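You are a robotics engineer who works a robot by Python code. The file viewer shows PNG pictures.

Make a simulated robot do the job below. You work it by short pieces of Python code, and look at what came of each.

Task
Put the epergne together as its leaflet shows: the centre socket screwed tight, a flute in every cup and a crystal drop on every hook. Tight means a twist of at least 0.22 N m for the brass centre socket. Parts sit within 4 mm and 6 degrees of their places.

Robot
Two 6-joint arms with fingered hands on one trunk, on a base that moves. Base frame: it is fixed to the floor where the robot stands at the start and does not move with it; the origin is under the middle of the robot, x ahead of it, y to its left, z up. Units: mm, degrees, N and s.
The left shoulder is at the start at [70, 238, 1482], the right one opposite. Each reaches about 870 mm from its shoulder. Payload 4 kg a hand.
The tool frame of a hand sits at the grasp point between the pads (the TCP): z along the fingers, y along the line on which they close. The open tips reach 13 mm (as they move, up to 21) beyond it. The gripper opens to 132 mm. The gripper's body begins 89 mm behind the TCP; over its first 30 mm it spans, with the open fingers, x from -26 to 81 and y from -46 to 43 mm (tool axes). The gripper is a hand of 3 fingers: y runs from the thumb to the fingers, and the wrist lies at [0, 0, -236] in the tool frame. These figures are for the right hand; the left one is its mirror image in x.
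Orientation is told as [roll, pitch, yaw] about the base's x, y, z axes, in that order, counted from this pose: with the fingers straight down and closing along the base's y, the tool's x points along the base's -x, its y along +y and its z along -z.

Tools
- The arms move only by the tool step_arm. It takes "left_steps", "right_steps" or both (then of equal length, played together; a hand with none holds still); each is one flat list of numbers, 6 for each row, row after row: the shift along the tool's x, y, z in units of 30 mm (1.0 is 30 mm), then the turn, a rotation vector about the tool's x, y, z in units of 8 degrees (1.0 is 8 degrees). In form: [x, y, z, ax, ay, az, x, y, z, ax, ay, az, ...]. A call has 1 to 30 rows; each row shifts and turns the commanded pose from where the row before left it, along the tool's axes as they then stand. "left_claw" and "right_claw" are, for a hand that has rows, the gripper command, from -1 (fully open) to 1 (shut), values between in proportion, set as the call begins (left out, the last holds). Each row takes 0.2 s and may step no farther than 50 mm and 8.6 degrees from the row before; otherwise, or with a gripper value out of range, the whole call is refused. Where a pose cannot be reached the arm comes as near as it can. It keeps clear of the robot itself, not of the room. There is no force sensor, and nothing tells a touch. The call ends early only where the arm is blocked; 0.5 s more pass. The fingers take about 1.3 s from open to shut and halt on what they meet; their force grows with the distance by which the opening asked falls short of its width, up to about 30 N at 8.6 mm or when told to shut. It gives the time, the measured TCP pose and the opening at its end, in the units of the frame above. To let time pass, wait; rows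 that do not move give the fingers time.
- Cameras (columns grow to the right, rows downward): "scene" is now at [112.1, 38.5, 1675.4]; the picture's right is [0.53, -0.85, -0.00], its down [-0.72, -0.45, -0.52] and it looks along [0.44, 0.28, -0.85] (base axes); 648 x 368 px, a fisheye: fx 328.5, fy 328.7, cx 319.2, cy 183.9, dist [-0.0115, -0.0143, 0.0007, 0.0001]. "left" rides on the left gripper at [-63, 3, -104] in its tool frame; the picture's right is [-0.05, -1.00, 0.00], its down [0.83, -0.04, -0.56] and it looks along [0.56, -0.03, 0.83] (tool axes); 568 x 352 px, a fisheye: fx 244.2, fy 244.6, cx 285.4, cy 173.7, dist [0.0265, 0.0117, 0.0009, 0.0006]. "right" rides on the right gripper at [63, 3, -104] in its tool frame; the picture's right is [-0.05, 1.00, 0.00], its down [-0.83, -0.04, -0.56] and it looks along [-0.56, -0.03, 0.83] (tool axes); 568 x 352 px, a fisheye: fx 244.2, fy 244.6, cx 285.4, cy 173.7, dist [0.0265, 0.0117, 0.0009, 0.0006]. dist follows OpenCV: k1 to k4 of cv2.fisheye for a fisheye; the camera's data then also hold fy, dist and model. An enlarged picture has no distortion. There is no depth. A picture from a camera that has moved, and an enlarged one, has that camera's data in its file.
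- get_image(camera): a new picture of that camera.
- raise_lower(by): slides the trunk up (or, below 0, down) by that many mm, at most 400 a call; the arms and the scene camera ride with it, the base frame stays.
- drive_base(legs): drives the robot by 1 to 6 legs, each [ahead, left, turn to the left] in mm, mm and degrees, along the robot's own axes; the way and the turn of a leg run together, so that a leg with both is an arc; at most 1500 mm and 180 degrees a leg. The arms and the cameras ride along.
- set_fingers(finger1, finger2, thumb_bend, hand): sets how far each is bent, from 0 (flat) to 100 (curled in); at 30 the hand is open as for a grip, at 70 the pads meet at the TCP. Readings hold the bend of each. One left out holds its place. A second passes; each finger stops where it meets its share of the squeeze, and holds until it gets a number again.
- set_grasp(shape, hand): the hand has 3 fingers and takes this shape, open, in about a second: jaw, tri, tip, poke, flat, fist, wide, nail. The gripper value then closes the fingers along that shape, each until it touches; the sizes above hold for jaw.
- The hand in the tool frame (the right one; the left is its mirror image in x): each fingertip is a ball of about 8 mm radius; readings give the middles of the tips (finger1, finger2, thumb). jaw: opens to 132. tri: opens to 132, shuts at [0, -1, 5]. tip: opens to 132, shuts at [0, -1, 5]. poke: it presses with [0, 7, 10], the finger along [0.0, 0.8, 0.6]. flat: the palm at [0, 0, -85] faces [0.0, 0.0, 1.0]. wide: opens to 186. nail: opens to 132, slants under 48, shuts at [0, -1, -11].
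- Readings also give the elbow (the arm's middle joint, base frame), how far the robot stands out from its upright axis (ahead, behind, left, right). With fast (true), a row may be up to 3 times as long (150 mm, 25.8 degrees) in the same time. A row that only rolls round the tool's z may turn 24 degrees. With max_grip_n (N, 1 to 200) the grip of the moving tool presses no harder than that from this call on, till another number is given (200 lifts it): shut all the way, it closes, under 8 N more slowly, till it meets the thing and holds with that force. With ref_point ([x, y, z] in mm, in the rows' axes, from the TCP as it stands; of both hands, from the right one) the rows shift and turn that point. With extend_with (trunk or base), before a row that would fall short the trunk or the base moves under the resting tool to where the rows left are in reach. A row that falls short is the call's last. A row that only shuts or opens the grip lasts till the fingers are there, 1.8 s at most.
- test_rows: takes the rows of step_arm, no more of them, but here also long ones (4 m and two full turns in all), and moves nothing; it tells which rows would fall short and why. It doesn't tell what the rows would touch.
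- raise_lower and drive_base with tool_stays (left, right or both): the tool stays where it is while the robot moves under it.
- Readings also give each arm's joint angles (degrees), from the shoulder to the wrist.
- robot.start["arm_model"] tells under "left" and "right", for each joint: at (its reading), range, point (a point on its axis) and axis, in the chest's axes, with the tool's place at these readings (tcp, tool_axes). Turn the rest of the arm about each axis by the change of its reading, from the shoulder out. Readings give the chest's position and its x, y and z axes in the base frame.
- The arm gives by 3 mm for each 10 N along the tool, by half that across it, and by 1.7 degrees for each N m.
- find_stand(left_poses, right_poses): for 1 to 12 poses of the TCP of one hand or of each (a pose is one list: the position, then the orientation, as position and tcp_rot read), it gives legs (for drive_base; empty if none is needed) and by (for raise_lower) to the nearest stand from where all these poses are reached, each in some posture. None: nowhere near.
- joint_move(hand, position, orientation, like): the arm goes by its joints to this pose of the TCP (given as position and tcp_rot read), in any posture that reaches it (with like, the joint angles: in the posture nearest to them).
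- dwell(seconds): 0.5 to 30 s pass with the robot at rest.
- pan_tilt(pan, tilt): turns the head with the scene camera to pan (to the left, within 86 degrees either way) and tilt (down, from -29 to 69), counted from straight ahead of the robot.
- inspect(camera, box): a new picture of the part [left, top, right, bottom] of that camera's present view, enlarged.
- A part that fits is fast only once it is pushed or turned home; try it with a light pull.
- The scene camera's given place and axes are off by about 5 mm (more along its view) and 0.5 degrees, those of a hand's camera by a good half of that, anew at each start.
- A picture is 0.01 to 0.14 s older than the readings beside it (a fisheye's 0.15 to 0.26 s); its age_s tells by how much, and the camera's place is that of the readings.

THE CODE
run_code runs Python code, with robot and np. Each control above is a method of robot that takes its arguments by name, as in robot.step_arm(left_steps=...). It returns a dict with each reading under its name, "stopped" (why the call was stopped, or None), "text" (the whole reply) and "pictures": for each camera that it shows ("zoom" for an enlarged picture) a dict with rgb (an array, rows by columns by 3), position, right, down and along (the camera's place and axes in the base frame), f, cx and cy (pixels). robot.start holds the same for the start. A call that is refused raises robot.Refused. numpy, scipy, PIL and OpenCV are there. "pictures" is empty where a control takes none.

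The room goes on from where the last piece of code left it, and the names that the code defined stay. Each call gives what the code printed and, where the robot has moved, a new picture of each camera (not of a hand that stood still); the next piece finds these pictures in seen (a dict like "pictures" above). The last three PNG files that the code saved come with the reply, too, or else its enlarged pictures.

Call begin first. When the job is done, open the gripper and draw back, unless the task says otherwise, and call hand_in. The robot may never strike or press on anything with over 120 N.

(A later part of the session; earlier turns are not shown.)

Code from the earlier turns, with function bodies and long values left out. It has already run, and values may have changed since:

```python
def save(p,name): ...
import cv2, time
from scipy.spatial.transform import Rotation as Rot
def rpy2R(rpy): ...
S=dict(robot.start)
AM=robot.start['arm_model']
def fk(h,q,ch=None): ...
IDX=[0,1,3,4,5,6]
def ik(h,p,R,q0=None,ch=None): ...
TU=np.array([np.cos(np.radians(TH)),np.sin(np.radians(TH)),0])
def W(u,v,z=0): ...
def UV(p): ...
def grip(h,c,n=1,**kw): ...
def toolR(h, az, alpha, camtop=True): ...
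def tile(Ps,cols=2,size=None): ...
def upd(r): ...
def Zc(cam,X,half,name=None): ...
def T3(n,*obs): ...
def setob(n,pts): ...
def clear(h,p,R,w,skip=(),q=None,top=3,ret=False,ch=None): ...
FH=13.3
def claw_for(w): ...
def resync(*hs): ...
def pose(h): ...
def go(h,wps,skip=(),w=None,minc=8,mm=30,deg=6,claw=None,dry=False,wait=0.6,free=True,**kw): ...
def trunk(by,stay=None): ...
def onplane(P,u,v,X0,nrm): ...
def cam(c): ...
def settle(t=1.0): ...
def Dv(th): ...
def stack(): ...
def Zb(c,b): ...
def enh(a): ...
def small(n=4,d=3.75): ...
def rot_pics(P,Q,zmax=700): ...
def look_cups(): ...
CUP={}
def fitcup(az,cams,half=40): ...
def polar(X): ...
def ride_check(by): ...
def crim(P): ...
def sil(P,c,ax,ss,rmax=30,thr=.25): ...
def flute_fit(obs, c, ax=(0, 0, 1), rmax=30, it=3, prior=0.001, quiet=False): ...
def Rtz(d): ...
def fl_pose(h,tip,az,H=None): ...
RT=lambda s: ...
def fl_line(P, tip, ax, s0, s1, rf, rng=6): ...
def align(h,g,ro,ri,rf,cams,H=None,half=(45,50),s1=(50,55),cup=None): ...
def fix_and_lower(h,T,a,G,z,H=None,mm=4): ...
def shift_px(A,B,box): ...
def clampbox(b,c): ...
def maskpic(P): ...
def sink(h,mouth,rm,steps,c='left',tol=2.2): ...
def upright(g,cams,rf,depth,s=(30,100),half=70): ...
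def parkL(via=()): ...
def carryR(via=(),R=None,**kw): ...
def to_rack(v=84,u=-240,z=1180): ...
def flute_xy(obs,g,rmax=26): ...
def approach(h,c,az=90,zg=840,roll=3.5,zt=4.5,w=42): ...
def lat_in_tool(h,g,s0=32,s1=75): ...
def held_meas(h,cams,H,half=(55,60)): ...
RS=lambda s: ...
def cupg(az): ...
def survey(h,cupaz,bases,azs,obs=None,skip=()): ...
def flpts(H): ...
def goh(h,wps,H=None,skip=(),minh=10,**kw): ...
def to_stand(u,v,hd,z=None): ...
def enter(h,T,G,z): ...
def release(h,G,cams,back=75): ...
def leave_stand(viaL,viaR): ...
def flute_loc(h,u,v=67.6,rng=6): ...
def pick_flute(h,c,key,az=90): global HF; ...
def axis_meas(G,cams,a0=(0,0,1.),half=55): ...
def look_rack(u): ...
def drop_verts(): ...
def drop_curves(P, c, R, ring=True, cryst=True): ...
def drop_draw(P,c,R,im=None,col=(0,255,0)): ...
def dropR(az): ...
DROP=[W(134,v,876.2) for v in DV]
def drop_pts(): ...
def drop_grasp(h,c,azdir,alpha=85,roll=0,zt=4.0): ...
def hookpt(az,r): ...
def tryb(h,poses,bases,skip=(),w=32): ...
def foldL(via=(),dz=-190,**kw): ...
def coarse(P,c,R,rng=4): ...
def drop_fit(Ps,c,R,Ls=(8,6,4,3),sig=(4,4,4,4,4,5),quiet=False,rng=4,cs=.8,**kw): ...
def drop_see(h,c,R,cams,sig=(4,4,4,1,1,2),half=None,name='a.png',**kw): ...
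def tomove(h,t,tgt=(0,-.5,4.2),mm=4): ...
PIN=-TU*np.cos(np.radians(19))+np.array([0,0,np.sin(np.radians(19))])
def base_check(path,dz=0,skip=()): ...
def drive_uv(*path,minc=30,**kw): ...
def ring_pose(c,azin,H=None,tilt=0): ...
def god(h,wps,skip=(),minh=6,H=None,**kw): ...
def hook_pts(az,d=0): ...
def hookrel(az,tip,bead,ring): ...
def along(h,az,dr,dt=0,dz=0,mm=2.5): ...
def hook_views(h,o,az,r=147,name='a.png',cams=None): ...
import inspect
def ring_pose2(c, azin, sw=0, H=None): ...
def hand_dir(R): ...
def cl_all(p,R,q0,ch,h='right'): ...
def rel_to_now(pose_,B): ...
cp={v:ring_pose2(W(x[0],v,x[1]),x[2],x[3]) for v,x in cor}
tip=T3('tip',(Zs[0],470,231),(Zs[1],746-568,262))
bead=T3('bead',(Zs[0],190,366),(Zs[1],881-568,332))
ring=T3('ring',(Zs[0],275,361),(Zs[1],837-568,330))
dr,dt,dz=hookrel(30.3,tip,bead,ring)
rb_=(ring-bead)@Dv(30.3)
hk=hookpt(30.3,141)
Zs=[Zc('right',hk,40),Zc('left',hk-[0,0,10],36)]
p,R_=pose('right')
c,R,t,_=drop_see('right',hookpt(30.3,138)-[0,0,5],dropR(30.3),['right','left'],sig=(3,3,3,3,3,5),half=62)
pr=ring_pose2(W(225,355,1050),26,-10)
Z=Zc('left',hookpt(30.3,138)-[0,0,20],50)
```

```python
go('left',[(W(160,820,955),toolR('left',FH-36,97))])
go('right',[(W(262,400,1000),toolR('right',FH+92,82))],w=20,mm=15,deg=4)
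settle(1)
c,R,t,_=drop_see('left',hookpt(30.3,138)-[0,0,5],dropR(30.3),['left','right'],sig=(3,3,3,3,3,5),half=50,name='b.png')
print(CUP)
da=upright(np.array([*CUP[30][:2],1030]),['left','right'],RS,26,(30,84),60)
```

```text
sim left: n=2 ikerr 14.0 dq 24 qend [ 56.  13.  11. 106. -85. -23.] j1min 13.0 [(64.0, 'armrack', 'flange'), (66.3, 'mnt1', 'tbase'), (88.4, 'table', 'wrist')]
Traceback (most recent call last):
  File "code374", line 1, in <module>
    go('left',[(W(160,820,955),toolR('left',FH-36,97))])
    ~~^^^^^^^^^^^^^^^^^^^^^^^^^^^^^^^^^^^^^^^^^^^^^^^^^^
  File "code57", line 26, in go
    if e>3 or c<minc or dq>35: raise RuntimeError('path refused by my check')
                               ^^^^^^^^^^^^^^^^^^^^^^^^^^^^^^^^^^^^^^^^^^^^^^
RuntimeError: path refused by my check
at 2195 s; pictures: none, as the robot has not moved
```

```python
go('left',[(W(135,815,965),toolR('left',FH-36,92))])
go('right',[(W(262,400,1000),toolR('right',FH+92,82))],w=20,mm=15,deg=4)
settle(1)
c,R,t,_=drop_see('left',hookpt(30.3,138)-[0,0,5],dropR(30.3),['left','right'],sig=(3,3,3,3,3,5),half=50,name='b.png')
print(CUP)
da=upright(np.array([*CUP[30][:2],1030]),['left','right'],RS,26,(30,84),60)
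```

```text
sim left: n=2 ikerr 0.0 dq 2 qend [ 46.  15.  33. 104. -84. -10.] j1min 13.0 [(60.9, 'mnt1', 'tbase'), (87.9, 'armrack', 'bracket'), (92.7, 'fl120', 'tbase')]
left at [136.5 816.5 963.1] err [ 1.1  1.8 -1.9] 0.1 w 41.6
sim right: n=5 ikerr 0.0 dq 16 qend [  4.  43.  99. 115. -54.  19.] j1min 43.0 [(28.3, 'mnt3', 'ttip'), (62.8, 'fl300', 'ttip'), (64.6, 'leaflet', 'wrist')]
right at [ 263.4   399.62 1000.  ] err [ 1.4 -0.   0. ] 0.1 w 19.2
ring [267.4 647.4 977.2] az 33.2 tilt u,v [-1.2 -2.2] inl 251 / 300 cam shifts [0.4 0.3]
grip point in tool [ 32.4 -58.5 204. ]
{211: array([ 346.44,  398.62, 1031.05]), 121: array([ 348.52,  568.6 , 1028.15]), 30: array([ 520.24,  563.85, 1030.  ]), 300: array([ 515.22,  393.85, 1030.  ]), 120: array([ 350.22,  567.58, 1030.  ]), 210: array([ 348.8 ,  397.36, 1030.  ])}
left offset -0.3 slope -0.6 1.015
right offset -1.7 slope 1.0 1
tilt u,v [ 1.  -0.2]
at 2200 s; pictures: scene, right, left, b.png, a.png
```

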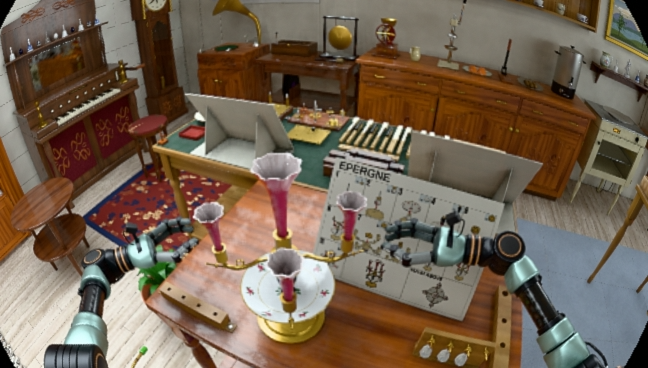

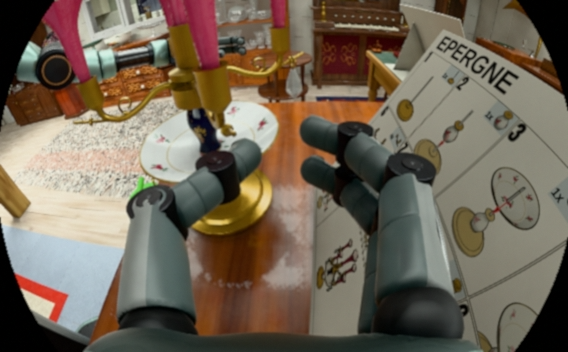

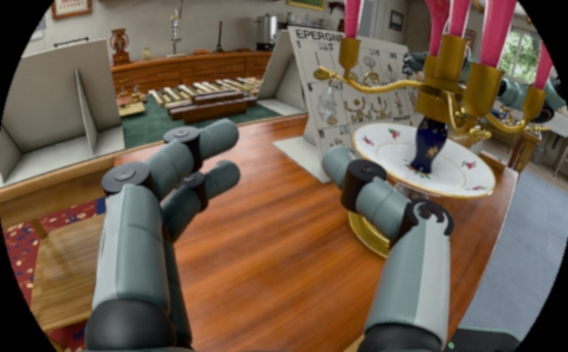

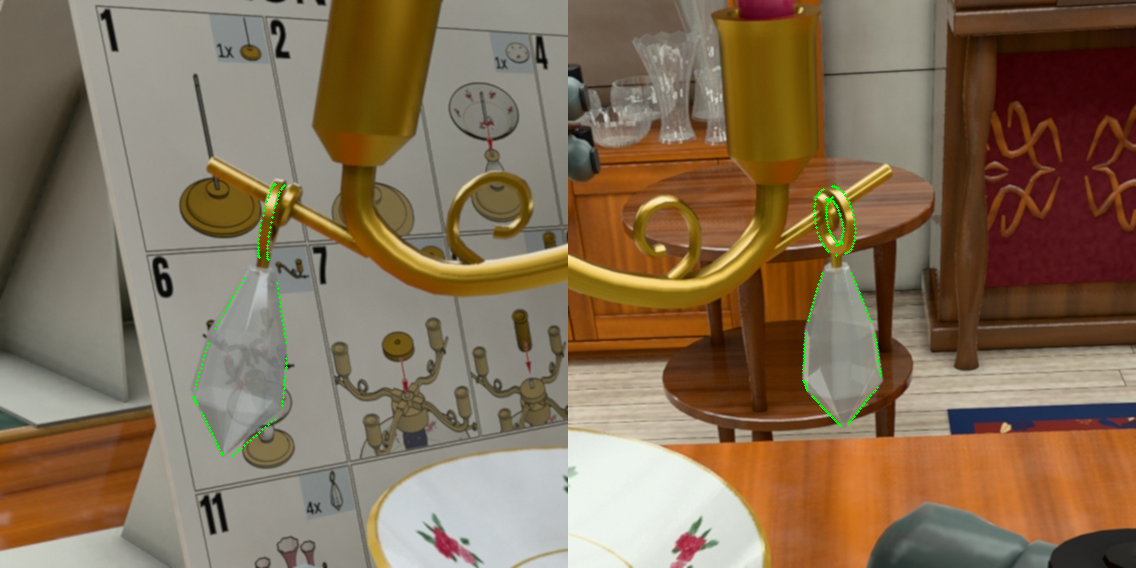

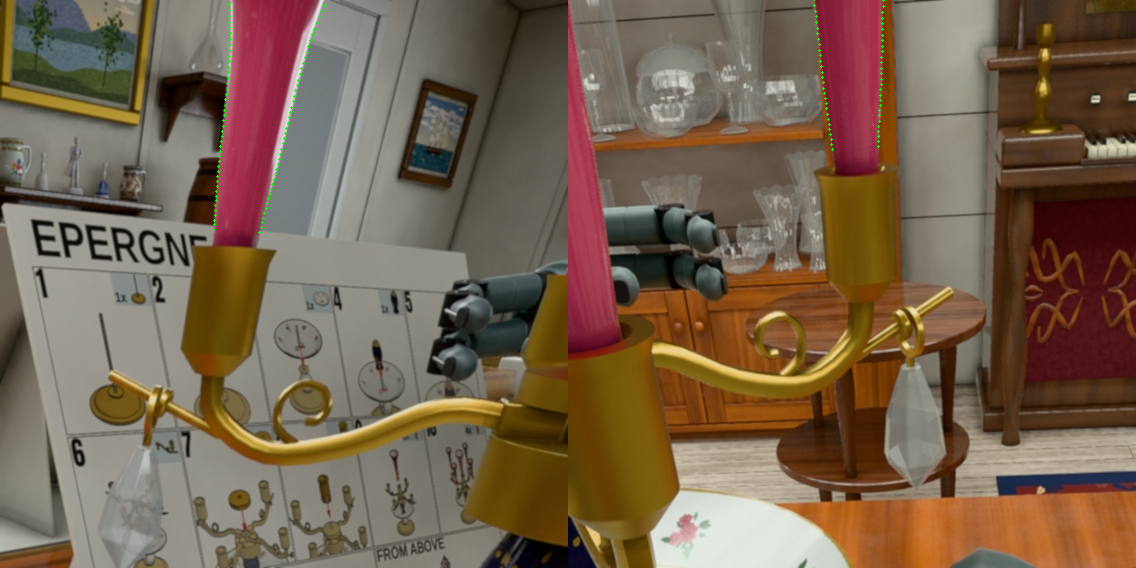

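```python
setob('d30',drop_pts()@R.T+c)
g3=drop_grasp('right',DROP[3],-22.5,83,roll=-3); pre=(g3[0]-g3[1][:,2]*60,g3[1]); off=(g3[0]+[0,0,3.5]+PIN*32,g3[1])
tryb('right',[g3,pre,off],[(-541,435,20,1080)],skip=('drop3',),w=31)
for B in [(-541,435,20,1000),(-541,435,20,1150),(-560,400,15,1050),(-600,380,25,1050),(-560,440,10,1050),(-520,440,15,1050)]:
    tryb('right',[g3,pre],[B],skip=('drop3',),w=31)
```

```text
(-541, 435, 20, 1080)
    0.0 [  0.  -0. 115. 122.  52. -43.] [(0.3, 'drop2', 'ftip'), (4.2, 'droprack', 'ttip'), (29.8, 'table', 'bracket')]
    0.0 [ -8. -14. 123. 114.  46. -48.] [(44.1, 'table', 'bracket'), (44.9, 'droprack', 'ftip'), (55.7, 'drop2', 'ftip')]
    0.0 [ -4.  -4. 122. 121.  52. -47.] [(24.0, 'drop2', 'ftip'), (26.2, 'droprack', 'ftip'), (43.7, 'table', 'bracket')]
(-541, 435, 20, 1000)
    0.0 [  7.  -1. 123. 130.  61. -57.] [(0.3, 'drop2', 'ftip'), (4.2, 'droprack', 'ttip'), (29.8, 'table', 'bracket')]
    0.0 [ -0. -18. 132. 122.  52. -67.] [(44.1, 'table', 'bracket'), (44.9, 'droprack', 'ftip'), (55.7, 'drop2', 'ftip')]
(-541, 435, 20, 1150)
    0.0 [ -3.  -0. 105. 112.  46. -27.] [(0.3, 'drop2', 'ftip'), (4.2, 'droprack', 'ttip'), (29.8, 'table', 'bracket')]
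    0.0 [-11. -11. 113. 104.  43. -30.] [(44.1, 'table', 'bracket'), (44.9, 'droprack', 'ftip'), (55.7, 'drop2', 'ftip')]
(-560, 400, 15, 1050)
    0.0 [ 10. -15. 108. 116.  46. -51.] [(0.3, 'drop2', 'ftip'), (4.2, 'droprack', 'ttip'), (29.8, 'table', 'bracket')]
    18.9 [  1. -23. 117. 115.  40. -58.] [(44.1, 'table', 'bracket'), (44.9, 'droprack', 'ftip'), (55.7, 'drop2', 'ftip')]
(-600, 380, 25, 1050)
    0.0 [ 11.   2. 107. 122.  58. -43.] [(0.3, 'drop2', 'ftip'), (4.2, 'droprack', 'ttip'), (29.8, 'table', 'bracket')]
    0.0 [  5. -10. 116. 114.  55. -48.] [(44.1, 'table', 'bracket'), (44.9, 'droprack', 'ftip'), (55.7, 'drop2', 'ftip')]
(-560, 440, 10, 1050)
    0.0 [ 11. -15. 106. 121.  43. -55.] [(0.3, 'drop2', 'ftip'), (4.2, 'droprack', 'ttip'), (29.8, 'table', 'bracket')]
    13.9 [  2. -23. 116. 121.  38. -63.] [(44.1, 'table', 'bracket'), (44.9, 'droprack', 'ftip'), (55.7, 'drop2', 'ftip')]
(-520, 440, 15, 1050)
    0.0 [  2. -11. 118. 122.  47. -55.] [(0.3, 'drop2', 'ftip'), (4.2, 'droprack', 'ttip'), (29.8, 'table', 'bracket')]
    11.4 [ -7. -23. 127. 120.  39. -62.] [(44.1, 'table', 'bracket'), (44.9, 'droprack', 'ftip'), (55.7, 'drop2', 'ftip')]
at 2200 s; pictures: none, as the robot has not moved
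```

```python
print(np.array(AM['right']['range'])[IDX], UV([0,0,0]))
go('left',[(W(-70,830,1040),toolR('left',FH-25,90))])
go('right',[(W(225,345,1014),toolR('right',FH+88,80))],w=20)
for B in [(-610,400,27,1050),(-620,420,25,1050),(-620,400,27,1120)]:
    tryb('right',[g3,(g3[0]-g3[1][:,2]*45,g3[1]),off],[B],skip=('drop3',),w=27)
base_check([(-450,300,33),(-610,400,27)])
```

```text
[[ -66.  170.]
 [ -23.  147.]
 [   2.  144.]
 [-164.  164.]
 [-115.  115.]
 [-172.  172.]] [-382.51  207.56    0.  ]
sim left: n=8 ikerr 0.0 dq 15 qend [ -2.  56.  95. 145. -55.   1.] j1min 15.0 [(66.7, 'mnt1', 'tmid'), (99.2, 'armrack', 'bracket'), (99.3, 'fl120', 'tmid')]
left at [ -71.31  830.69 1038.7 ] err [-1.4  0.4 -1.3] 0.1 w 41.6
sim right: n=3 ikerr 0.0 dq 31 qend [-22.  76. 113. 164. -30. -12.] j1min 43.0 [(43.3, 'mnt3', 'ttip'), (75.3, 'fl300', 'ttip'), (80.8, 'leaflet', 'fbase')]
right at [ 226.39  346.51 1012.4 ] err [ 1.   1.8 -1.6] 0.3 w 19.2
(-610, 400, 27, 1050)
    0.0 [ 10.  10. 109. 128.  62. -40.] [(1.6, 'drop2', 'ftip'), (4.2, 'droprack', 'ttip'), (29.8, 'table', 'bracket')]
    0.0 [  5.   3. 116. 122.  62. -44.] [(34.7, 'droprack', 'ftip'), (37.0, 'table', 'bracket'), (41.5, 'drop2', 'ftip')]
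    0.0 [  6.   9. 116. 127.  64. -44.] [(24.1, 'drop2', 'ftip'), (26.8, 'droprack', 'ftip'), (43.7, 'table', 'bracket')]
(-620, 420, 25, 1050)
    0.0 [ 11.  11. 106. 130.  60. -40.] [(1.6, 'drop2', 'ftip'), (4.2, 'droprack', 'ttip'), (29.8, 'table', 'bracket')]
    0.0 [  7.   5. 114. 125.  61. -44.] [(34.7, 'droprack', 'ftip'), (37.0, 'table', 'bracket'), (41.5, 'drop2', 'ftip')]
    0.0 [  8.  10. 114. 130.  63. -44.] [(24.1, 'drop2', 'ftip'), (26.8, 'droprack', 'ftip'), (43.7, 'table', 'bracket')]
(-620, 400, 27, 1120)
    0.0 [  8.   9.  98. 120.  55. -27.] [(1.6, 'drop2', 'ftip'), (4.2, 'droprack', 'ttip'), (29.8, 'table', 'bracket')]
    0.0 [  3.   3. 105. 116.  56. -31.] [(34.7, 'droprack', 'ftip'), (37.0, 'table', 'bracket'), (41.5, 'drop2', 'ftip')]
    0.0 [  3.   8. 106. 120.  57. -31.] [(24.1, 'drop2', 'ftip'), (26.8, 'droprack', 'ftip'), (43.7, 'table', 'bracket')]
{'left': (169.9, 'mnt1', 'ttip'), 'right': (80.4, 'mnt3', 'ftip')}
at 2204 s; pictures: scene, right, left
```

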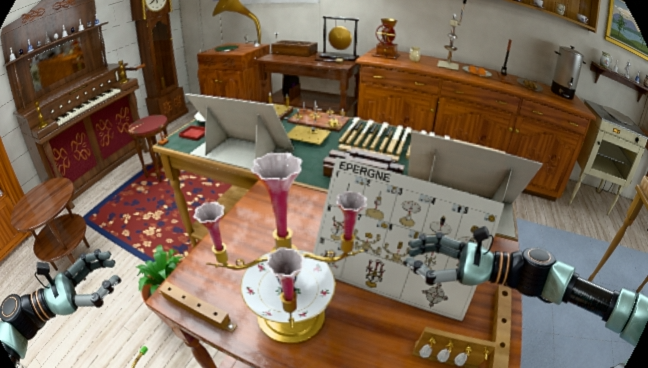

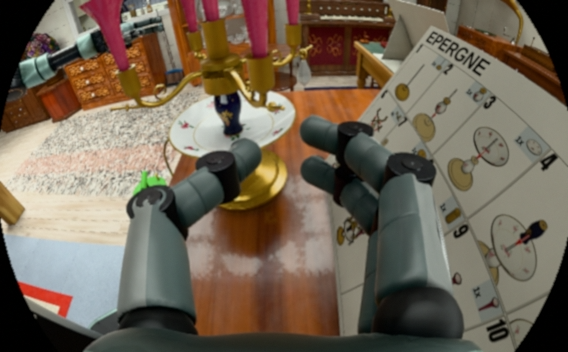

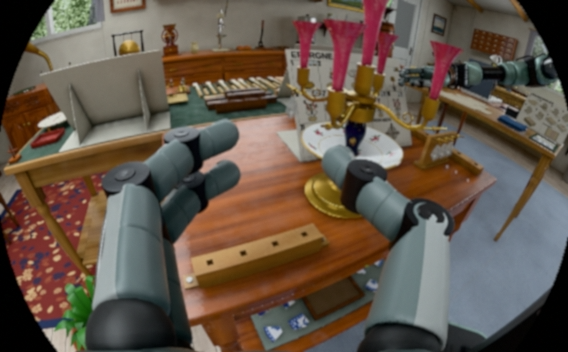

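```python
drive_uv((-450,300,33),(-610,400,27))
print(S['right_joint angles'],UV(pose('right')[0]),hand_dir(pose('right')[1]))
z=S['chest position'][2]
for wps in ([(W(60,380,1010),toolR('right',FH+70,83)),(W(60,330,1000),toolR('right',FH+25,83)),(W(50,290,1000),toolR('right',FH-22.5,83))],):
    go('right',wps,dry=True,deg=4)
```

```text
{'left': (169.9, 'mnt1', 'ttip'), 'right': (80.4, 'mnt3', 'ftip')}
STOPPED: stopped in leg 3: the robot was blocked; the commanded pose is now the measured one
base [-588.27  383.42] 33.1 t 2213.8
[-22.3, 75.7, 0.0, 113.1, 164.5, -29.7, -13.1] [ -25.62  434.96 1013.2 ] (np.float64(86.3), np.float64(80.0))
sim right: n=29 ikerr 44.3 dq 80 qend [ -8.  -1. 125. 114.  63. -35.] j1min -1.0 [(60.3, 'mnt2', 'ftip'), (78.7, 'fl210', 'ftip'), (114.2, 'droprack', 'ftip')]
at 2214 s; pictures: scene, right, left
```

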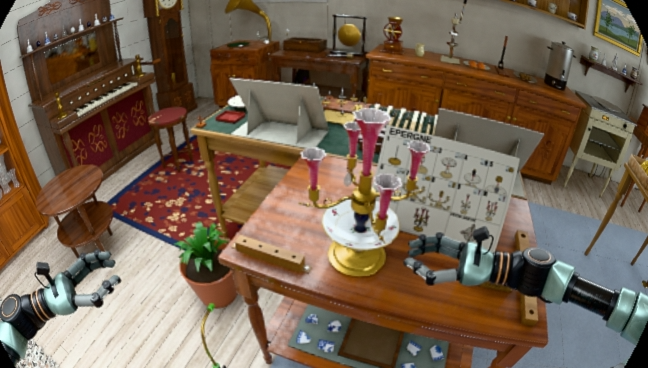

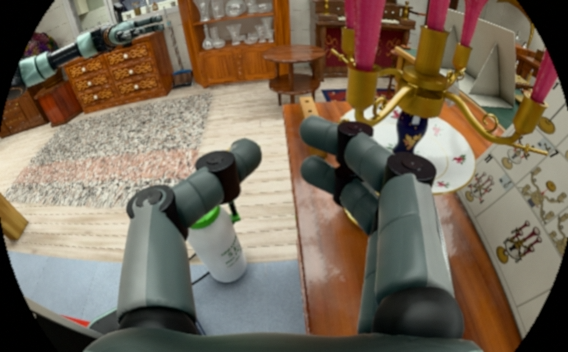

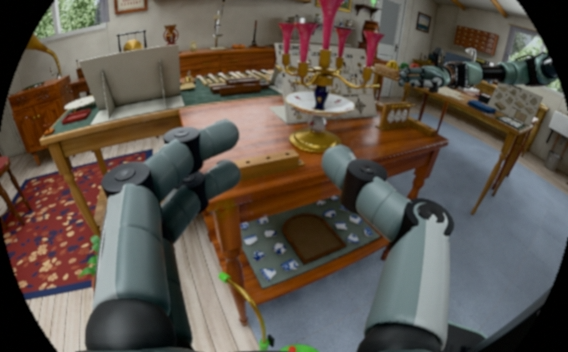

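```python
print(S.get('text','')[:1500])
print({k:S[k] for k in S if 'stand' in k.lower() or 'out' in k.lower()})
ims=[]
for pan,tilt in ((86,55),(-86,55)):
    upd(robot.pan_tilt(pan=pan,tilt=tilt)); settle(.5); ims.append(cam('scene'))
save(cv2.resize(ims[0]['rgb'],None,fx=2,fy=2),'a.png'); save(cv2.resize(ims[1]['rgb'],None,fx=2,fy=2),'b.png')
```

```text
clock: 2213.8
left_position: [-92.9, 718.2, 1038.4]
left_tcp_rot: [103.3, -89.9, -117.0]
left_width: 41.6
left_shape: jaw
left_bend: [57.0, 57.0, 57.0]
left_fingertips: [[-12.4, 29.4, 6.4], [11.4, 29.6, 5.8], [0.3, -30.2, 3.9]]
left_joint angles: [-1.9, 55.9, 0.0, 95.3, 145.1, -55.6, 1.1]
left_elbow: [-540.8, 544.6, 1050.2]
right_position: [295.0, 303.4, 1013.2]
right_tcp_rot: [0.7, 80.0, -79.7]
right_width: 19.2
right_shape: jaw
right_bend: [64.0, 64.0, 64.0]
right_fingertips: [[11.5, 17.4, 5.5], [-12.0, 16.9, 5.0], [-0.1, -18.9, 4.4]]
right_joint angles: [-22.3, 75.7, 0.0, 113.1, 164.5, -29.7, -13.1]
right_elbow: [206.5, -201.9, 1144.9]
trunk travel left (down, up): [-677.0, 263.0]
robot x, y, heading: [-240.7, 123.8, 46.4]
stands out: [573.0, 262.0, 582.0, 619.0]
chest position: [-240.0, 130.7, 1232.4]
chest axes: [[0.6899, 0.7239, -0.0011], [-0.7239, 0.6899, -0.0014], [-0.0003, 0.0017, 1.0]]
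head pan, tilt: [-12.0, 34.9]
{'stands out': [573.0, 262.0, 582.0, 619.0], "left joints allow a turn about the tool's z of": [170.0, -170.0], "right joints allow a turn about the tool's z of": [0.0, 0.0], 'right hand out of reach, approached as far as the arm can': 'row 1 (row 1: joint 5 at its end (1 is at the shoulder); short by 3.0 mm and 0.0 degrees)', 'left hand out of reach, approached as far as the arm can': 'row 2 (row 2: joint 5 at its end (1 is at the shoulder); short by 6.0 mm and 0.0 degrees)'}
at 2220 s; pictures: scene, left, a.png, b.png
```

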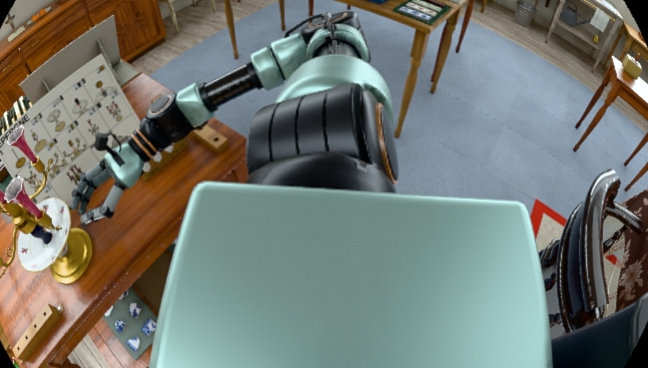

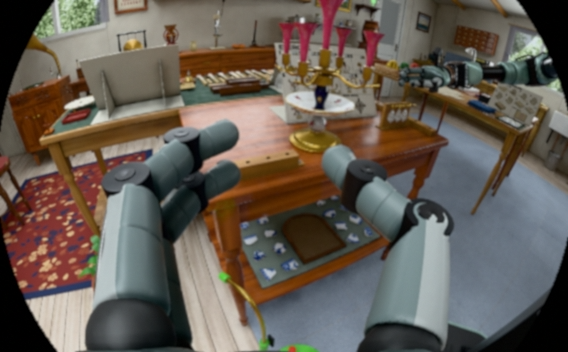

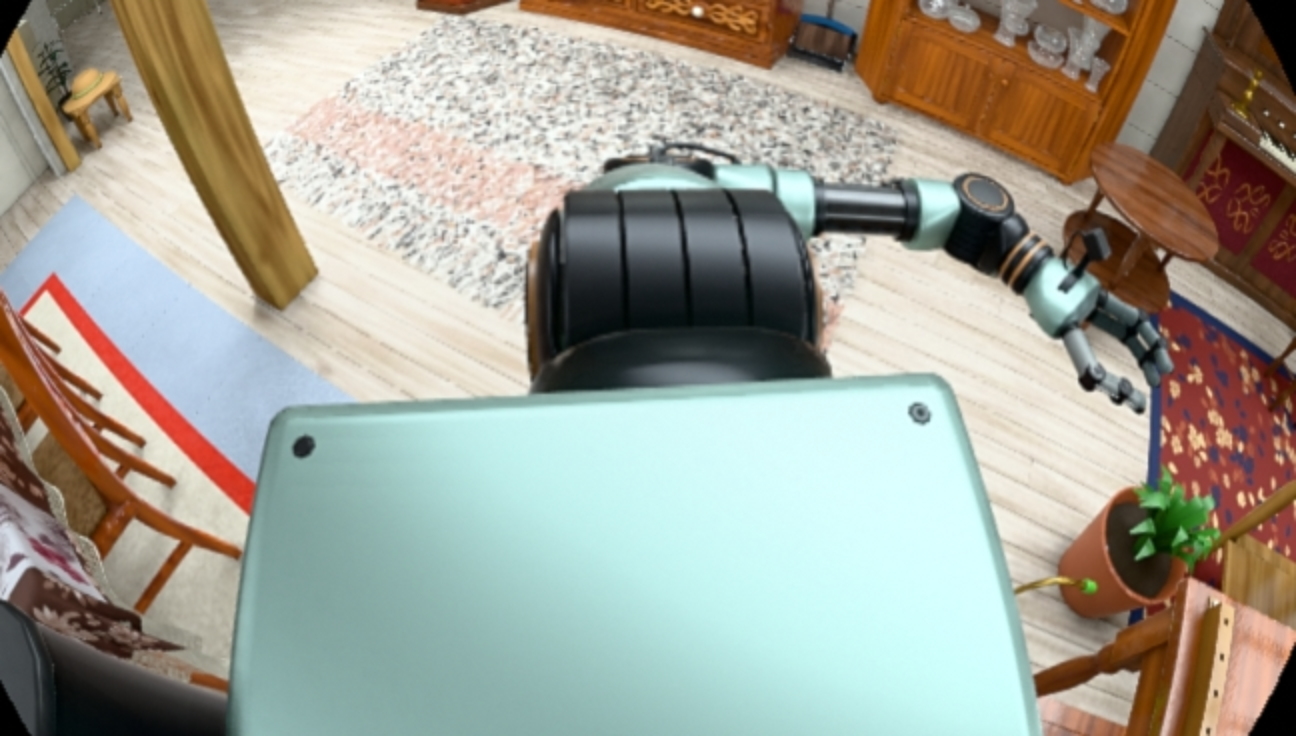

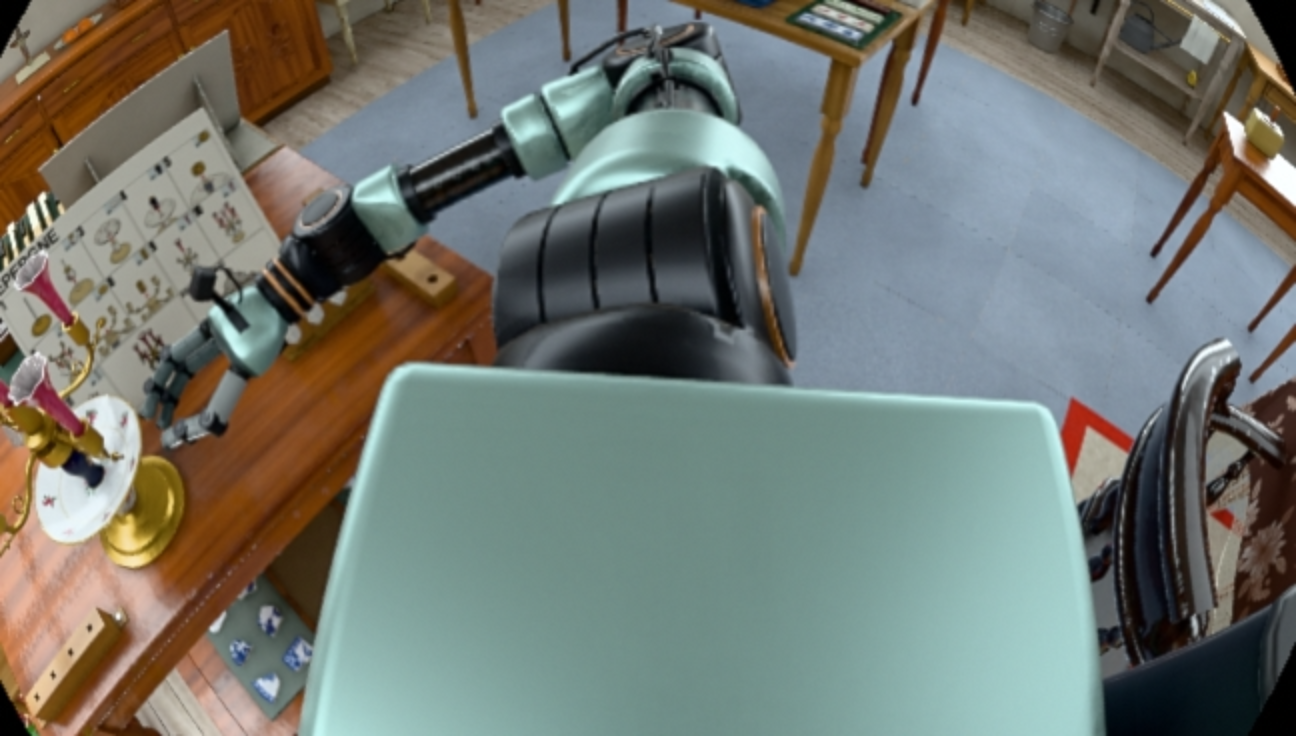

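```python
for nm,P,pts in (('wood',ims[0],[(240,555),(175,483),(145,440),(135,612)]),('black',ims[1],[(1100,640),(1090,520),(1073,398)])):
    for u,v in pts: print(nm,(u,v),UV(onplane(P,u/2,v/2,np.zeros(3),np.array([0,0,1.]))).round(0))
for zz in (800,900,1000): print(zz,[UV(onplane(ims[1],u/2,v/2,np.array([0,0,zz]),np.array([0,0,1.]))).round(0) for u,v in ((1215,345),(1170,480),(1170,630))])
upd(robot.pan_tilt(pan=-25,tilt=45))
pre=(g3[0]-g3[1][:,2]*45,g3[1])
for B in [(-545,366,25,1080),(-530,380,30,1080),(-500,370,35,1100),(-500,370,35,1180),(-520,420,28,1080),(-480,340,40,1120)]:
    tryb('right',[g3,pre,off],[B],skip=('drop3',),w=27)
```

```text
wood (240, 555) [-1672.   334.     0.]
wood (175, 483) [-2026.   345.     0.]
wood (145, 440) [-2256.   365.     0.]
wood (135, 612) [-1859.   -20.     0.]
black (1100, 640) [-1350.  -479.     0.]
black (1090, 520) [-1191.  -784.     0.]
black (1073, 398) [-1016. -1150.     0.]
800 [array([-990., -633.,  800.]), array([-918., -283.,  800.]), array([-979.,  -75.,  800.])]
900 [array([-912., -476.,  900.]), array([-851., -181.,  900.]), array([-902.,   -6.,  900.])]
1000 [array([-833., -318., 1000.]), array([-784.,  -79., 1000.]), array([-825.,   63., 1000.])]
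(-545, 366, 25, 1080)
    0.0 [  2.  -7. 113. 112.  53. -40.] [(1.6, 'drop2', 'ftip'), (4.2, 'droprack', 'ttip'), (29.8, 'table', 'bracket')]
    0.0 [ -4. -18. 118. 104.  48. -43.] [(34.7, 'droprack', 'ftip'), (37.0, 'table', 'bracket'), (41.5, 'drop2', 'ftip')]
    0.0 [ -2. -12. 119. 110.  52. -45.] [(24.1, 'drop2', 'ftip'), (26.8, 'droprack', 'ftip'), (43.7, 'table', 'bracket')]
(-530, 380, 30, 1080)
    0.0 [ -5.   3. 120. 117.  62. -37.] [(1.6, 'drop2', 'ftip'), (4.2, 'droprack', 'ttip'), (29.8, 'table', 'bracket')]
    0.0 [-10.  -9. 126. 109.  56. -40.] [(34.7, 'droprack', 'ftip'), (37.0, 'table', 'bracket'), (41.5, 'drop2', 'ftip')]
    0.0 [ -9.  -2. 127. 115.  61. -41.] [(24.1, 'drop2', 'ftip'), (26.8, 'droprack', 'ftip'), (43.7, 'table', 'bracket')]
(-500, 370, 35, 1100)
    0.0 [-14.   6. 125. 114.  66. -29.] [(1.6, 'drop2', 'ftip'), (4.2, 'droprack', 'ttip'), (29.8, 'table', 'bracket')]
    0.0 [-18.  -8. 129. 104.  58. -33.] [(34.7, 'droprack', 'ftip'), (37.0, 'table', 'bracket'), (41.5, 'drop2', 'ftip')]
    0.0 [-18.  -0. 130. 111.  63. -33.] [(24.1, 'drop2', 'ftip'), (26.8, 'droprack', 'ftip'), (43.7, 'table', 'bracket')]
(-500, 370, 35, 1180)
    0.0 [-16.   4. 112. 105.  60. -14.] [(1.6, 'drop2', 'ftip'), (4.2, 'droprack', 'ttip'), (29.8, 'table', 'bracket')]
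    0.0 [-20.  -6. 116.  97.  56. -15.] [(34.7, 'droprack', 'ftip'), (37.0, 'table', 'bracket'), (41.5, 'drop2', 'ftip')]
    0.0 [-20.  -0. 118. 103.  59. -16.] [(24.1, 'drop2', 'ftip'), (26.8, 'droprack', 'ftip'), (43.7, 'table', 'bracket')]
(-520, 420, 28, 1080)
    0.0 [ -9.   9. 123. 123.  63. -35.] [(1.6, 'drop2', 'ftip'), (4.2, 'droprack', 'ttip'), (29.8, 'table', 'bracket')]
    0.0 [-13.  -3. 129. 115.  58. -40.] [(34.7, 'droprack', 'ftip'), (37.0, 'table', 'bracket'), (41.5, 'drop2', 'ftip')]
    0.0 [-12.   6. 130. 121.  63. -39.] [(24.1, 'drop2', 'ftip'), (26.8, 'droprack', 'ftip'), (43.7, 'table', 'bracket')]
(-480, 340, 40, 1120)
    0.0 [-18.   3. 125. 108.  68. -24.] [(1.6, 'drop2', 'ftip'), (4.2, 'droprack', 'ttip'), (29.8, 'table', 'bracket')]
    0.0 [-23. -12. 128.  96.  58. -25.] [(34.7, 'droprack', 'ftip'), (37.0, 'table', 'bracket'), (41.5, 'drop2', 'ftip')]
    0.0 [-22.  -5. 130. 103.  64. -27.] [(24.1, 'drop2', 'ftip'), (26.8, 'droprack', 'ftip'), (43.7, 'table', 'bracket')]
at 2222 s; pictures: scene, left
```

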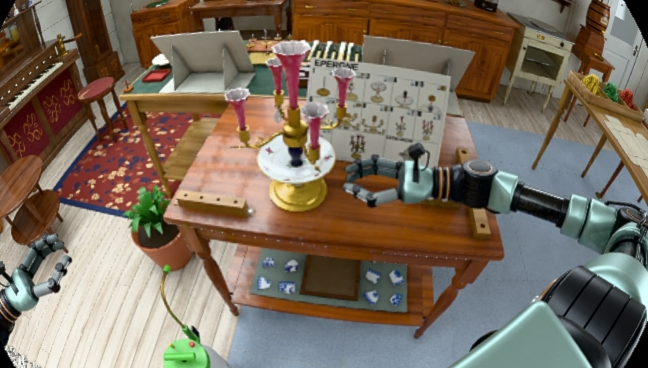

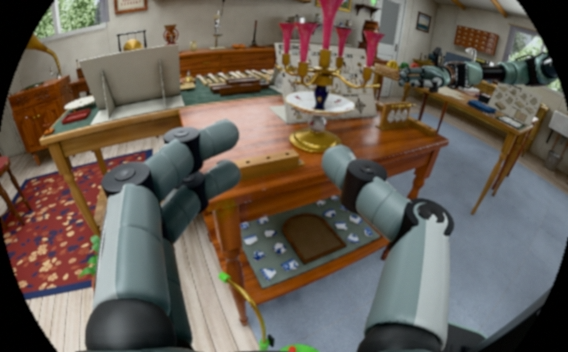

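```python
B3=(-515,410,28,1080)
pre3=(g3[0]-g3[1][:,2]*60,g3[1])
pt=rel_to_now(pre3,B3); q1,e=ik('right',*pt,[-13,-3,0,129,115,58,-40]); print(UV(pt[0]),hand_dir(pt[1]),q1.round(0),e)
q0=np.array(S['right_joint angles'],float)
for s in np.linspace(0,1,9):
    q=q0+(q1-q0)*s; p,R_,_=fk('right',q); print(round(s,2),UV(p).round(0),hand_dir(R_),clear('right',p,R_,20,(),q,ret=True,top=1))
```

```text
[ 11.23 307.46 997.03] (np.float64(-17.4), np.float64(83.0)) [-16. -11.   0. 131. 110.  52. -42.] 3.843175094278866e-13
0.0 [ -26.  431. 1014.] (np.float64(86.3), np.float64(80.2)) [(55.9, 'mnt2', 'ftip')]
0.12 [  -8.  440. 1004.] (np.float64(75.6), np.float64(84.3)) [(45.6, 'mnt2', 'ftip')]
0.25 [  10.  444. 1001.] (np.float64(64.3), np.float64(88.6)) [(33.6, 'mnt2', 'ttip')]
0.38 [  28.  441. 1004.] (np.float64(52.2), np.float64(92.5)) [(30.6, 'mnt2', 'ttip')]
0.5 [  42.  428. 1009.] (np.float64(39.1), np.float64(95.2)) [(36.6, 'mnt2', 'tmid')]
0.62 [  50.  406. 1013.] (np.float64(25.2), np.float64(96.1)) [(43.8, 'mnt2', 'tbase')]
0.75 [  50.  377. 1014.] (np.float64(10.8), np.float64(94.5)) [(57.1, 'mnt2', 'tbase')]
0.88 [  37.  342. 1008.] (np.float64(-3.5), np.float64(90.1)) [(80.1, 'mnt2', 'tbase')]
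1.0 [ 11. 307. 997.] (np.float64(-17.4), np.float64(83.0)) [(108.6, 'mnt2', 'tbase')]
at 2222 s; pictures: none, as the robot has not moved
```

```python
def jpath(h,q0,q1,w=20,n=13,show=False,ch=None):
    out=[]
    for s in np.linspace(0,1,n):
        q=q0+(q1-q0)*s; p,R_,_=fk(h,q,ch); cl=clear(h,p,R_,w,(),q,ret=True,top=1,ch=ch)[0]; out.append(cl)
        if show: print(round(s,2),UV(p).round(0),hand_dir(R_),cl)
    return min(out)
for st in [(-70,360,1040,70),(-40,330,1040,65),(-20,320,1060,60),(0,300,1060,55),(-60,400,1080,75)]:
    ps=(W(*st[:3]),toolR('right',FH+st[3],83)); qs,e=ik('right',*ps)
    for en in [(11,290,1000,-17),(0,250,1020,-12)]:
        pe=(W(*en[:3]),toolR('right',FH+en[3],83)); qe,e2=ik('right',*pe,q1)
        print(st,en,qs[IDX].round(0),round(e,1),qe[IDX].round(0),round(e2,1),jpath('right',qs,qe))
```

```text
(-70, 360, 1040, 70) (11, 290, 1000, -17) [-26.  66. 119. 164. -17. -19.] 104.4 [-18.  -5. 134. 114.  56. -38.] 0.0 (35.5, 'mnt2', 'ttip')
(-70, 360, 1040, 70) (0, 250, 1020, -12) [-26.  66. 119. 164. -17. -19.] 104.4 [-27.  20. 143. 128.  68. -29.] 0.0 (42.5, 'mnt2', 'ttip')
(-40, 330, 1040, 65) (11, 290, 1000, -17) [-21.  68. 106. 164. -30. -14.] 120.7 [-18.  -5. 134. 114.  56. -38.] 0.0 (44.7, 'mnt2', 'tmid')
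(-40, 330, 1040, 65) (0, 250, 1020, -12) [-21.  68. 106. 164. -30. -14.] 120.7 [-27.  20. 143. 128.  68. -29.] 0.0 (53.9, 'mnt2', 'ttip')
(-20, 320, 1060, 60) (11, 290, 1000, -17) [-52.  90. 118.  79.  54.  76.] 92.4 [-18.  -5. 134. 114.  56. -38.] 0.0 (111.8, 'mnt2', 'ttip')
(-20, 320, 1060, 60) (0, 250, 1020, -12) [-52.  90. 118.  79.  54.  76.] 92.4 [-27.  20. 143. 128.  68. -29.] 0.0 (111.8, 'mnt2', 'ttip')
(0, 300, 1060, 55) (11, 290, 1000, -17) [-53.  90. 117.  84.  57.  72.] 95.6 [-18.  -5. 134. 114.  56. -38.] 0.0 (123.1, 'droprack', 'fbase')
(0, 300, 1060, 55) (0, 250, 1020, -12) [-53.  90. 117.  84.  57.  72.] 95.6 [-27.  20. 143. 128.  68. -29.] 0.0 (123.1, 'droprack', 'fbase')
(-60, 400, 1080, 75) (11, 290, 1000, -17) [-19.  74. 121. 164. -17.  -9.] 77.4 [-18.  -5. 134. 114.  56. -38.] 0.0 (44.5, 'mnt2', 'ftip')
(-60, 400, 1080, 75) (0, 250, 1020, -12) [-19.  74. 121. 164. -17.  -9.] 77.4 [-27.  20. 143. 128.  68. -29.] 0.0 (46.2, 'mnt2', 'ftip')
at 2222 s; pictures: none, as the robot has not moved
```

```python
drive_uv((-540,390,30),(-510,390,15))
q0=np.array(S['right_joint angles'],float)
pt=rel_to_now((pre3[0]+[0,0,0],pre3[1]),B3); q1,e=ik('right',*pt,q1); print(UV(pt[0]),q1.round(0),e)
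print(jpath('right',q0,q1,show=True,n=7))
```

```text
{'left': (167.0, 'mnt1', 'ftip'), 'right': (52.4, 'mnt2', 'ftip')}
base [-511.74  394.2 ] 15.3 t 2225.1
[ 35.64 138.86 997.13] [-16. -14.   0. 131. 108.  50. -43.] 3.96754605834199e-13
0.0 [  40.  261. 1014.] (np.float64(68.2), np.float64(80.2)) (120.3, 'droprack', 'fbase')
0.17 [  65.  264. 1002.] (np.float64(54.0), np.float64(86.0)) (103.0, 'droprack', 'ftip')
0.33 [  87.  259. 1002.] (np.float64(38.6), np.float64(91.7)) (100.1, 'droprack', 'fmid')
0.5 [ 101.  241. 1008.] (np.float64(21.4), np.float64(95.7)) (104.1, 'droprack', 'fmid')
0.67 [ 100.  210. 1013.] (np.float64(2.7), np.float64(96.3)) (109.7, 'droprack', 'fmid')
0.83 [  79.  173. 1010.] (np.float64(-16.6), np.float64(92.1)) (113.2, 'droprack', 'ftip')
1.0 [ 36. 139. 997.] (np.float64(-35.2), np.float64(83.0)) (121.4, 'droprack', 'tmid')
(100.1, 'droprack', 'fmid')
at 2225 s; pictures: scene, right, left
```

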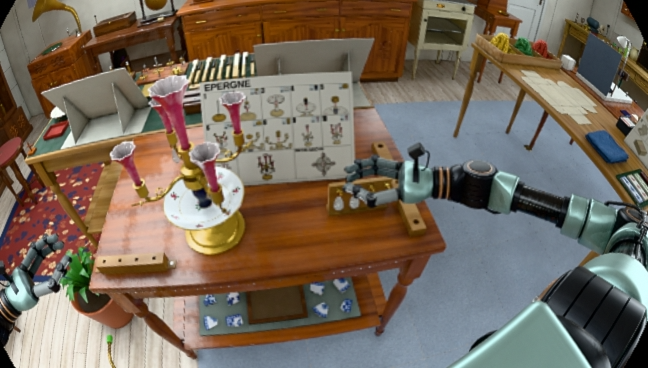

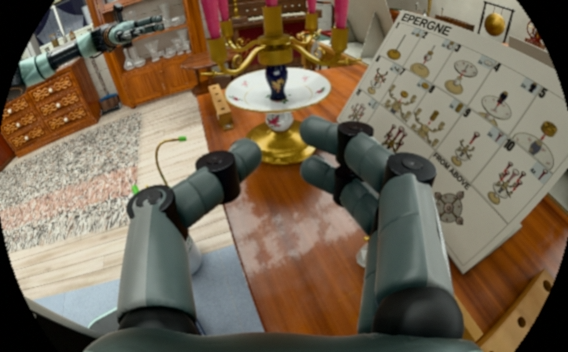

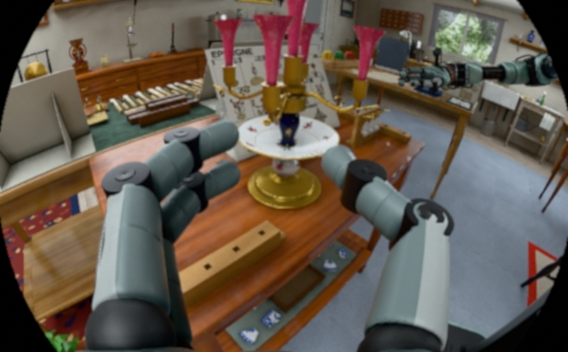

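```python
def jmove(h,p,R,q):
    r=upd(robot.joint_move(hand=h,position=[float(x) for x in p],orientation=rpy(R),like=[float(x) for x in q])); settle(.6); resync(h); print(h,UV(pose(h)[0]),hand_dir(pose(h)[1]),S[h+'_joint angles'])
print([n for n in ('rpy','to_rpy','torpy','Rof','toR') if n in globals()])
pt=rel_to_now((g3[0]-g3[1][:,2]*40+[0,0,15],g3[1]),B3); q1,e=ik('right',*pt,q1); print(UV(pt[0]),q1.round(0),e, jpath('right',q0,q1))
```

```text
[]
[  51.86  127.42 1009.69] [-12.  -7.   0. 131. 114.  56. -44.] 2.01586302593305e-11 (106.7, 'droprack', 'ftip')
at 2225 s; pictures: none, as the robot has not moved
```

```python
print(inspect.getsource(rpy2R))
Rz0=rpy2R([0,0,0])
def rpy(R): return [float(x) for x in Rot.from_matrix(R@Rz0.T).as_euler('xyz',degrees=True)]
assert np.allclose(rpy2R(rpy(pt[1])),pt[1],atol=1e-6)
jmove('right',*pt,q1)
```

```text
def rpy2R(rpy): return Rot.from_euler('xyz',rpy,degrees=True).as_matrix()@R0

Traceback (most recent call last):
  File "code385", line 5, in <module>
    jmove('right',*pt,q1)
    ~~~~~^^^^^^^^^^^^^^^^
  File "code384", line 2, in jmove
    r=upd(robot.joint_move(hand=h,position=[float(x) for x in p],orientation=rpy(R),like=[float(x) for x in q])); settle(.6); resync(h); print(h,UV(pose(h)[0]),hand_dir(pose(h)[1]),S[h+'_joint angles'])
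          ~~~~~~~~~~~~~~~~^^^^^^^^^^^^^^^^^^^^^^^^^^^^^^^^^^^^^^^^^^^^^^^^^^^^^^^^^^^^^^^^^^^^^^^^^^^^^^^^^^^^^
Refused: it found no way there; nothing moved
at 2225 s; pictures: scene
```

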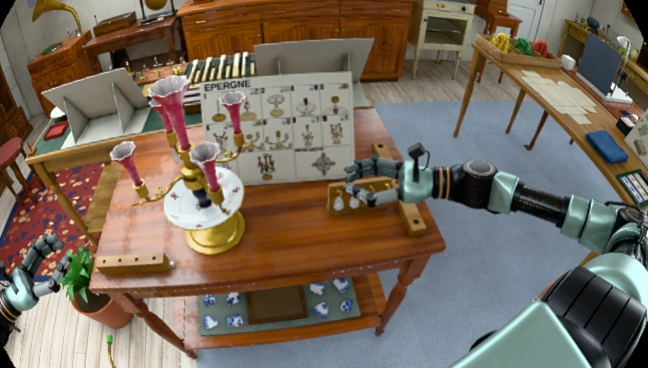

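```python
def q7(q): a=np.zeros(7); a[IDX]=q; return a
def jwps(h,q0,q1,n=6): return [fk(h,q0+(q1-q0)*s)[:2] for s in np.linspace(0,1,n+1)[1:]]
q0=np.array(S['right_joint angles'],float); qa=q7([-8,35,122,130,-28,-8]); qb=q7([-8,12,124,125,50,-40])
print(jpath('right',q0,qa,show=True,n=4)); print(jpath('right',qa,qb,show=True,n=5))
go('right',jwps('right',q0,qa),w=20,dry=True)
```

```text
0.0 [  40.  261. 1014.] (np.float64(68.2), np.float64(80.2)) (120.3, 'droprack', 'fbase')
0.33 [  34.  292. 1036.] (np.float64(67.0), np.float64(88.9)) (141.2, 'droprack', 'fbase')
0.67 [  31.  326. 1069.] (np.float64(65.3), np.float64(98.0)) (152.2, 'fl210', 'ttip')
1.0 [  30.  357. 1115.] (np.float64(63.0), np.float64(107.5)) (112.6, 'fl210', 'ttip')
(112.6, 'fl210', 'ttip')
0.0 [  30.  357. 1115.] (np.float64(63.0), np.float64(107.5)) (112.6, 'fl210', 'ttip')
0.25 [  90.  314. 1122.] (np.float64(40.2), np.float64(111.2)) (141.0, 'fl210', 'tbase')
0.5 [ 128.  253. 1110.] (np.float64(17.1), np.float64(109.5)) (166.3, 'droprack', 'bracket')
0.75 [ 139.  186. 1077.] (np.float64(-4.2), np.float64(102.3)) (149.2, 'droprack', 'bracket')
1.0 [ 120.  127. 1029.] (np.float64(-23.0), np.float64(90.9)) (123.4, 'droprack', 'tbase')
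(112.6, 'fl210', 'ttip')
sim right: n=6 ikerr 0.0 dq 7 qend [ -8.  35. 122. 130. -28.  -8.] j1min 35.0 [(112.6, 'fl210', 'ttip'), (128.7, 'droprack', 'fbase'), (136.4, 'drop2', 'fbase')]
at 2225 s; pictures: none, as the robot has not moved
```

```python
go('right',jwps('right',q0,qa),w=20)
print(S['right_joint angles'])
pb=fk('right',qb)[:2]
try: jmove('right',*pb,qb)
except robot.Refused as e: print('refused',e)
```

```text
sim right: n=6 ikerr 0.0 dq 7 qend [ -8.  35. 122. 130. -28.  -8.] j1min 35.0 [(112.6, 'fl210', 'ttip'), (128.7, 'droprack', 'fbase'), (136.4, 'drop2', 'fbase')]
right at [  30.41  359.45 1113.8 ] err [-0.1  2.4 -0.7] 0.2 w 19.2
[-8.1, 35.9, 0.0, 122.1, 131.2, -27.6, -8.6]
right [ 120.09  128.52 1029.1 ] (np.float64(-22.6), np.float64(90.9)) [-8.4, 12.7, 0.0, 124.5, 125.5, 50.2, -39.9]
at 2230 s; pictures: scene, right, left
```

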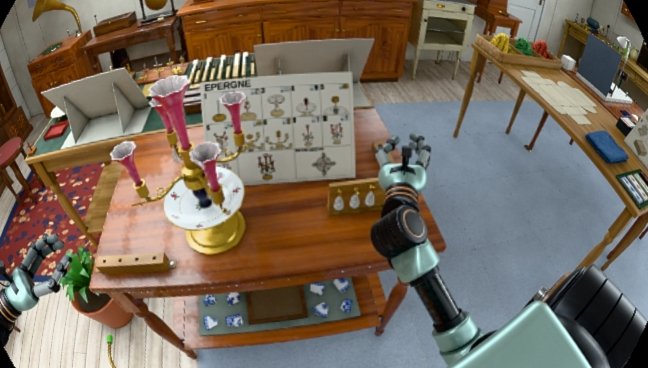

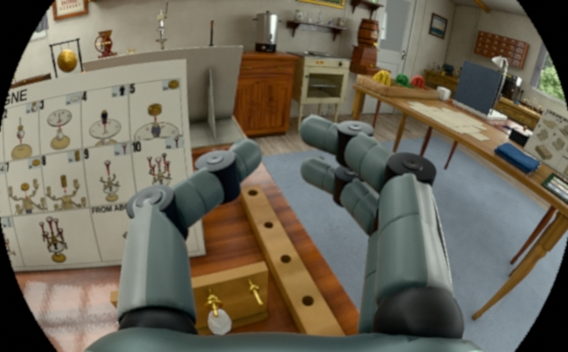

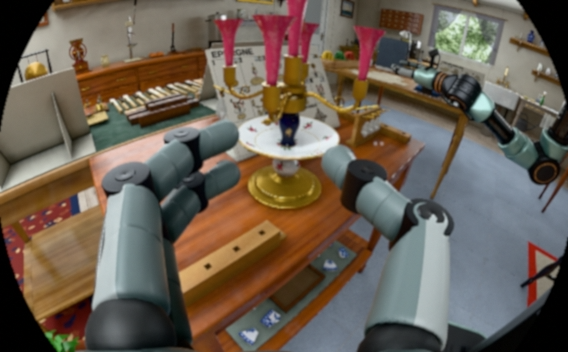

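```python
drive_uv((-515,415,28))
pre3=(g3[0]-g3[1][:,2]*42,g3[1])
dz=S['chest position'][2]-1090
go('right',[(pre3[0]+[0,0,dz+10],pre3[1])],w=20,deg=4)
grip('right',claw_for(28),n=3)
print(ride_check(-dz))
```

```text
{'left': (165.1, 'mnt1', 'ftip'), 'right': (113.2, 'mnt3', 'tbase')}
base [-516.03  411.24] 27.8 t 2233.1
sim right: n=4 ikerr 0.0 dq 5 qend [-14.  -5. 130. 113.  56. -40.] j1min -5.0 [(93.5, 'droprack', 'ftip'), (100.3, 'drop3', 'ftip'), (106.5, 'drop2', 'ftip')]
right at [ 91.96 272.97 994.2 ] err [ 0.7 -1.3 -0.6] 0.3 w 19.2
right width 27.6 bend [61.0, 61.0, 61.0] tips [[11.8, 22.0, 5.2], [-11.9, 22.3, 5.7], [-0.5, -22.5, 4.2]]
left (176.7, 'sprayer', 'bracket')
right (21.3, 'droprack', 'ftip')
21.3
at 2237 s; pictures: scene, right, left
```

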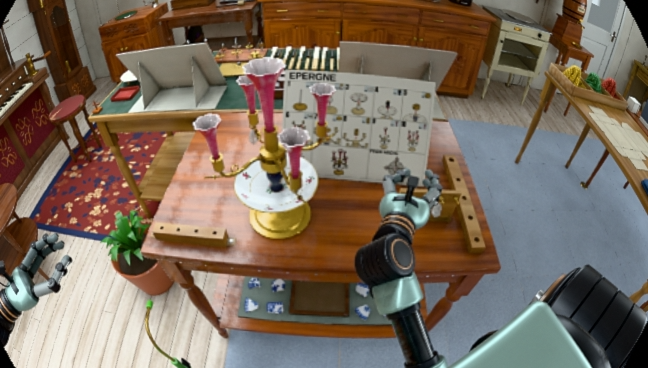

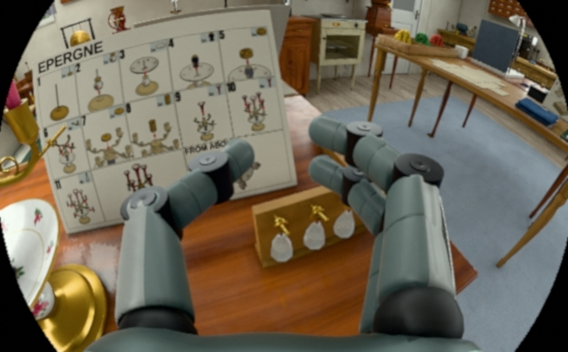

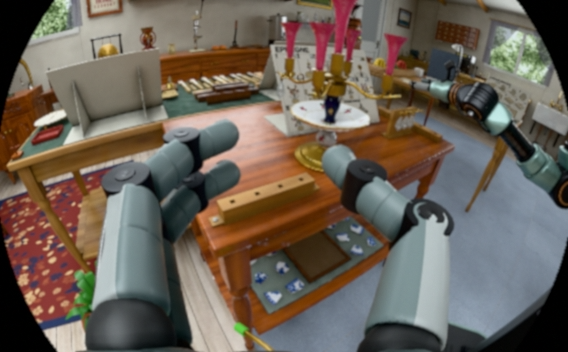

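```python
trunk(-dz)
go('left',[(W(-90,640,900),toolR('left',FH-55,92)),(W(-50,540,890),toolR('left',FH-58,92))])
go('right',[(g3[0]-g3[1][:,2]*30,g3[1])],w=28,deg=4,mm=8)
upd(robot.pan_tilt(pan=-35,tilt=35)); settle(.5)
c,R,t,_=drop_see('right',DROP[3],dropR(0),['right','left'],sig=(4,4,4,1,1,2))
print(S['right_joint angles'])
```

```text
chest z 1090.0 L [-183.46  927.89  897.8 ] R [ 92.24 273.72 852.3 ]
sim left: n=15 ikerr 0.0 dq 6 qend [  9. -22. 102.  69. -90.  20.] j1min -22.0 [(66.0, 'dish', 'fbase'), (86.1, 'table', 'fbase'), (89.0, 'armrack', 'fbase')]
Traceback (most recent call last):
  File "code389", line 2, in <module>
    go('left',[(W(-90,640,900),toolR('left',FH-55,92)),(W(-50,540,890),toolR('left',FH-58,92))])
    ~~^^^^^^^^^^^^^^^^^^^^^^^^^^^^^^^^^^^^^^^^^^^^^^^^^^^^^^^^^^^^^^^^^^^^^^^^^^^^^^^^^^^^^^^^^^
  File "code57", line 27, in go
    rows=rows_from(ps,*pose(h)); tested(h,rows); r=step(h,rows,claw,**kw)
                                 ~~~~~~^^^^^^^^
  File "code21", line 11, in tested
    if 'fall short' in t: raise RuntimeError('NOT MOVED: '+t[:500])
                          ^^^^^^^^^^^^^^^^^^^^^^^^^^^^^^^^^^^^^^^^^
RuntimeError: NOT MOVED: left hand would fall short: row 13, 14, 15 (row 13: the arm would meet the robot's body; short by 11.0 mm and 0.0 degrees; the last pose is in reach with the trunk moved by -450.0 mm; with extend_with the robot looks for a place from which the rows are in reach)
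left fingertips at the last pose, as now bent (base frame): [[273.0, 416.0, 901.0], [273.0, 416.0, 877.0], [231.0, 375.0, 889.0]]
at 2239 s; pictures: scene, right, left
```

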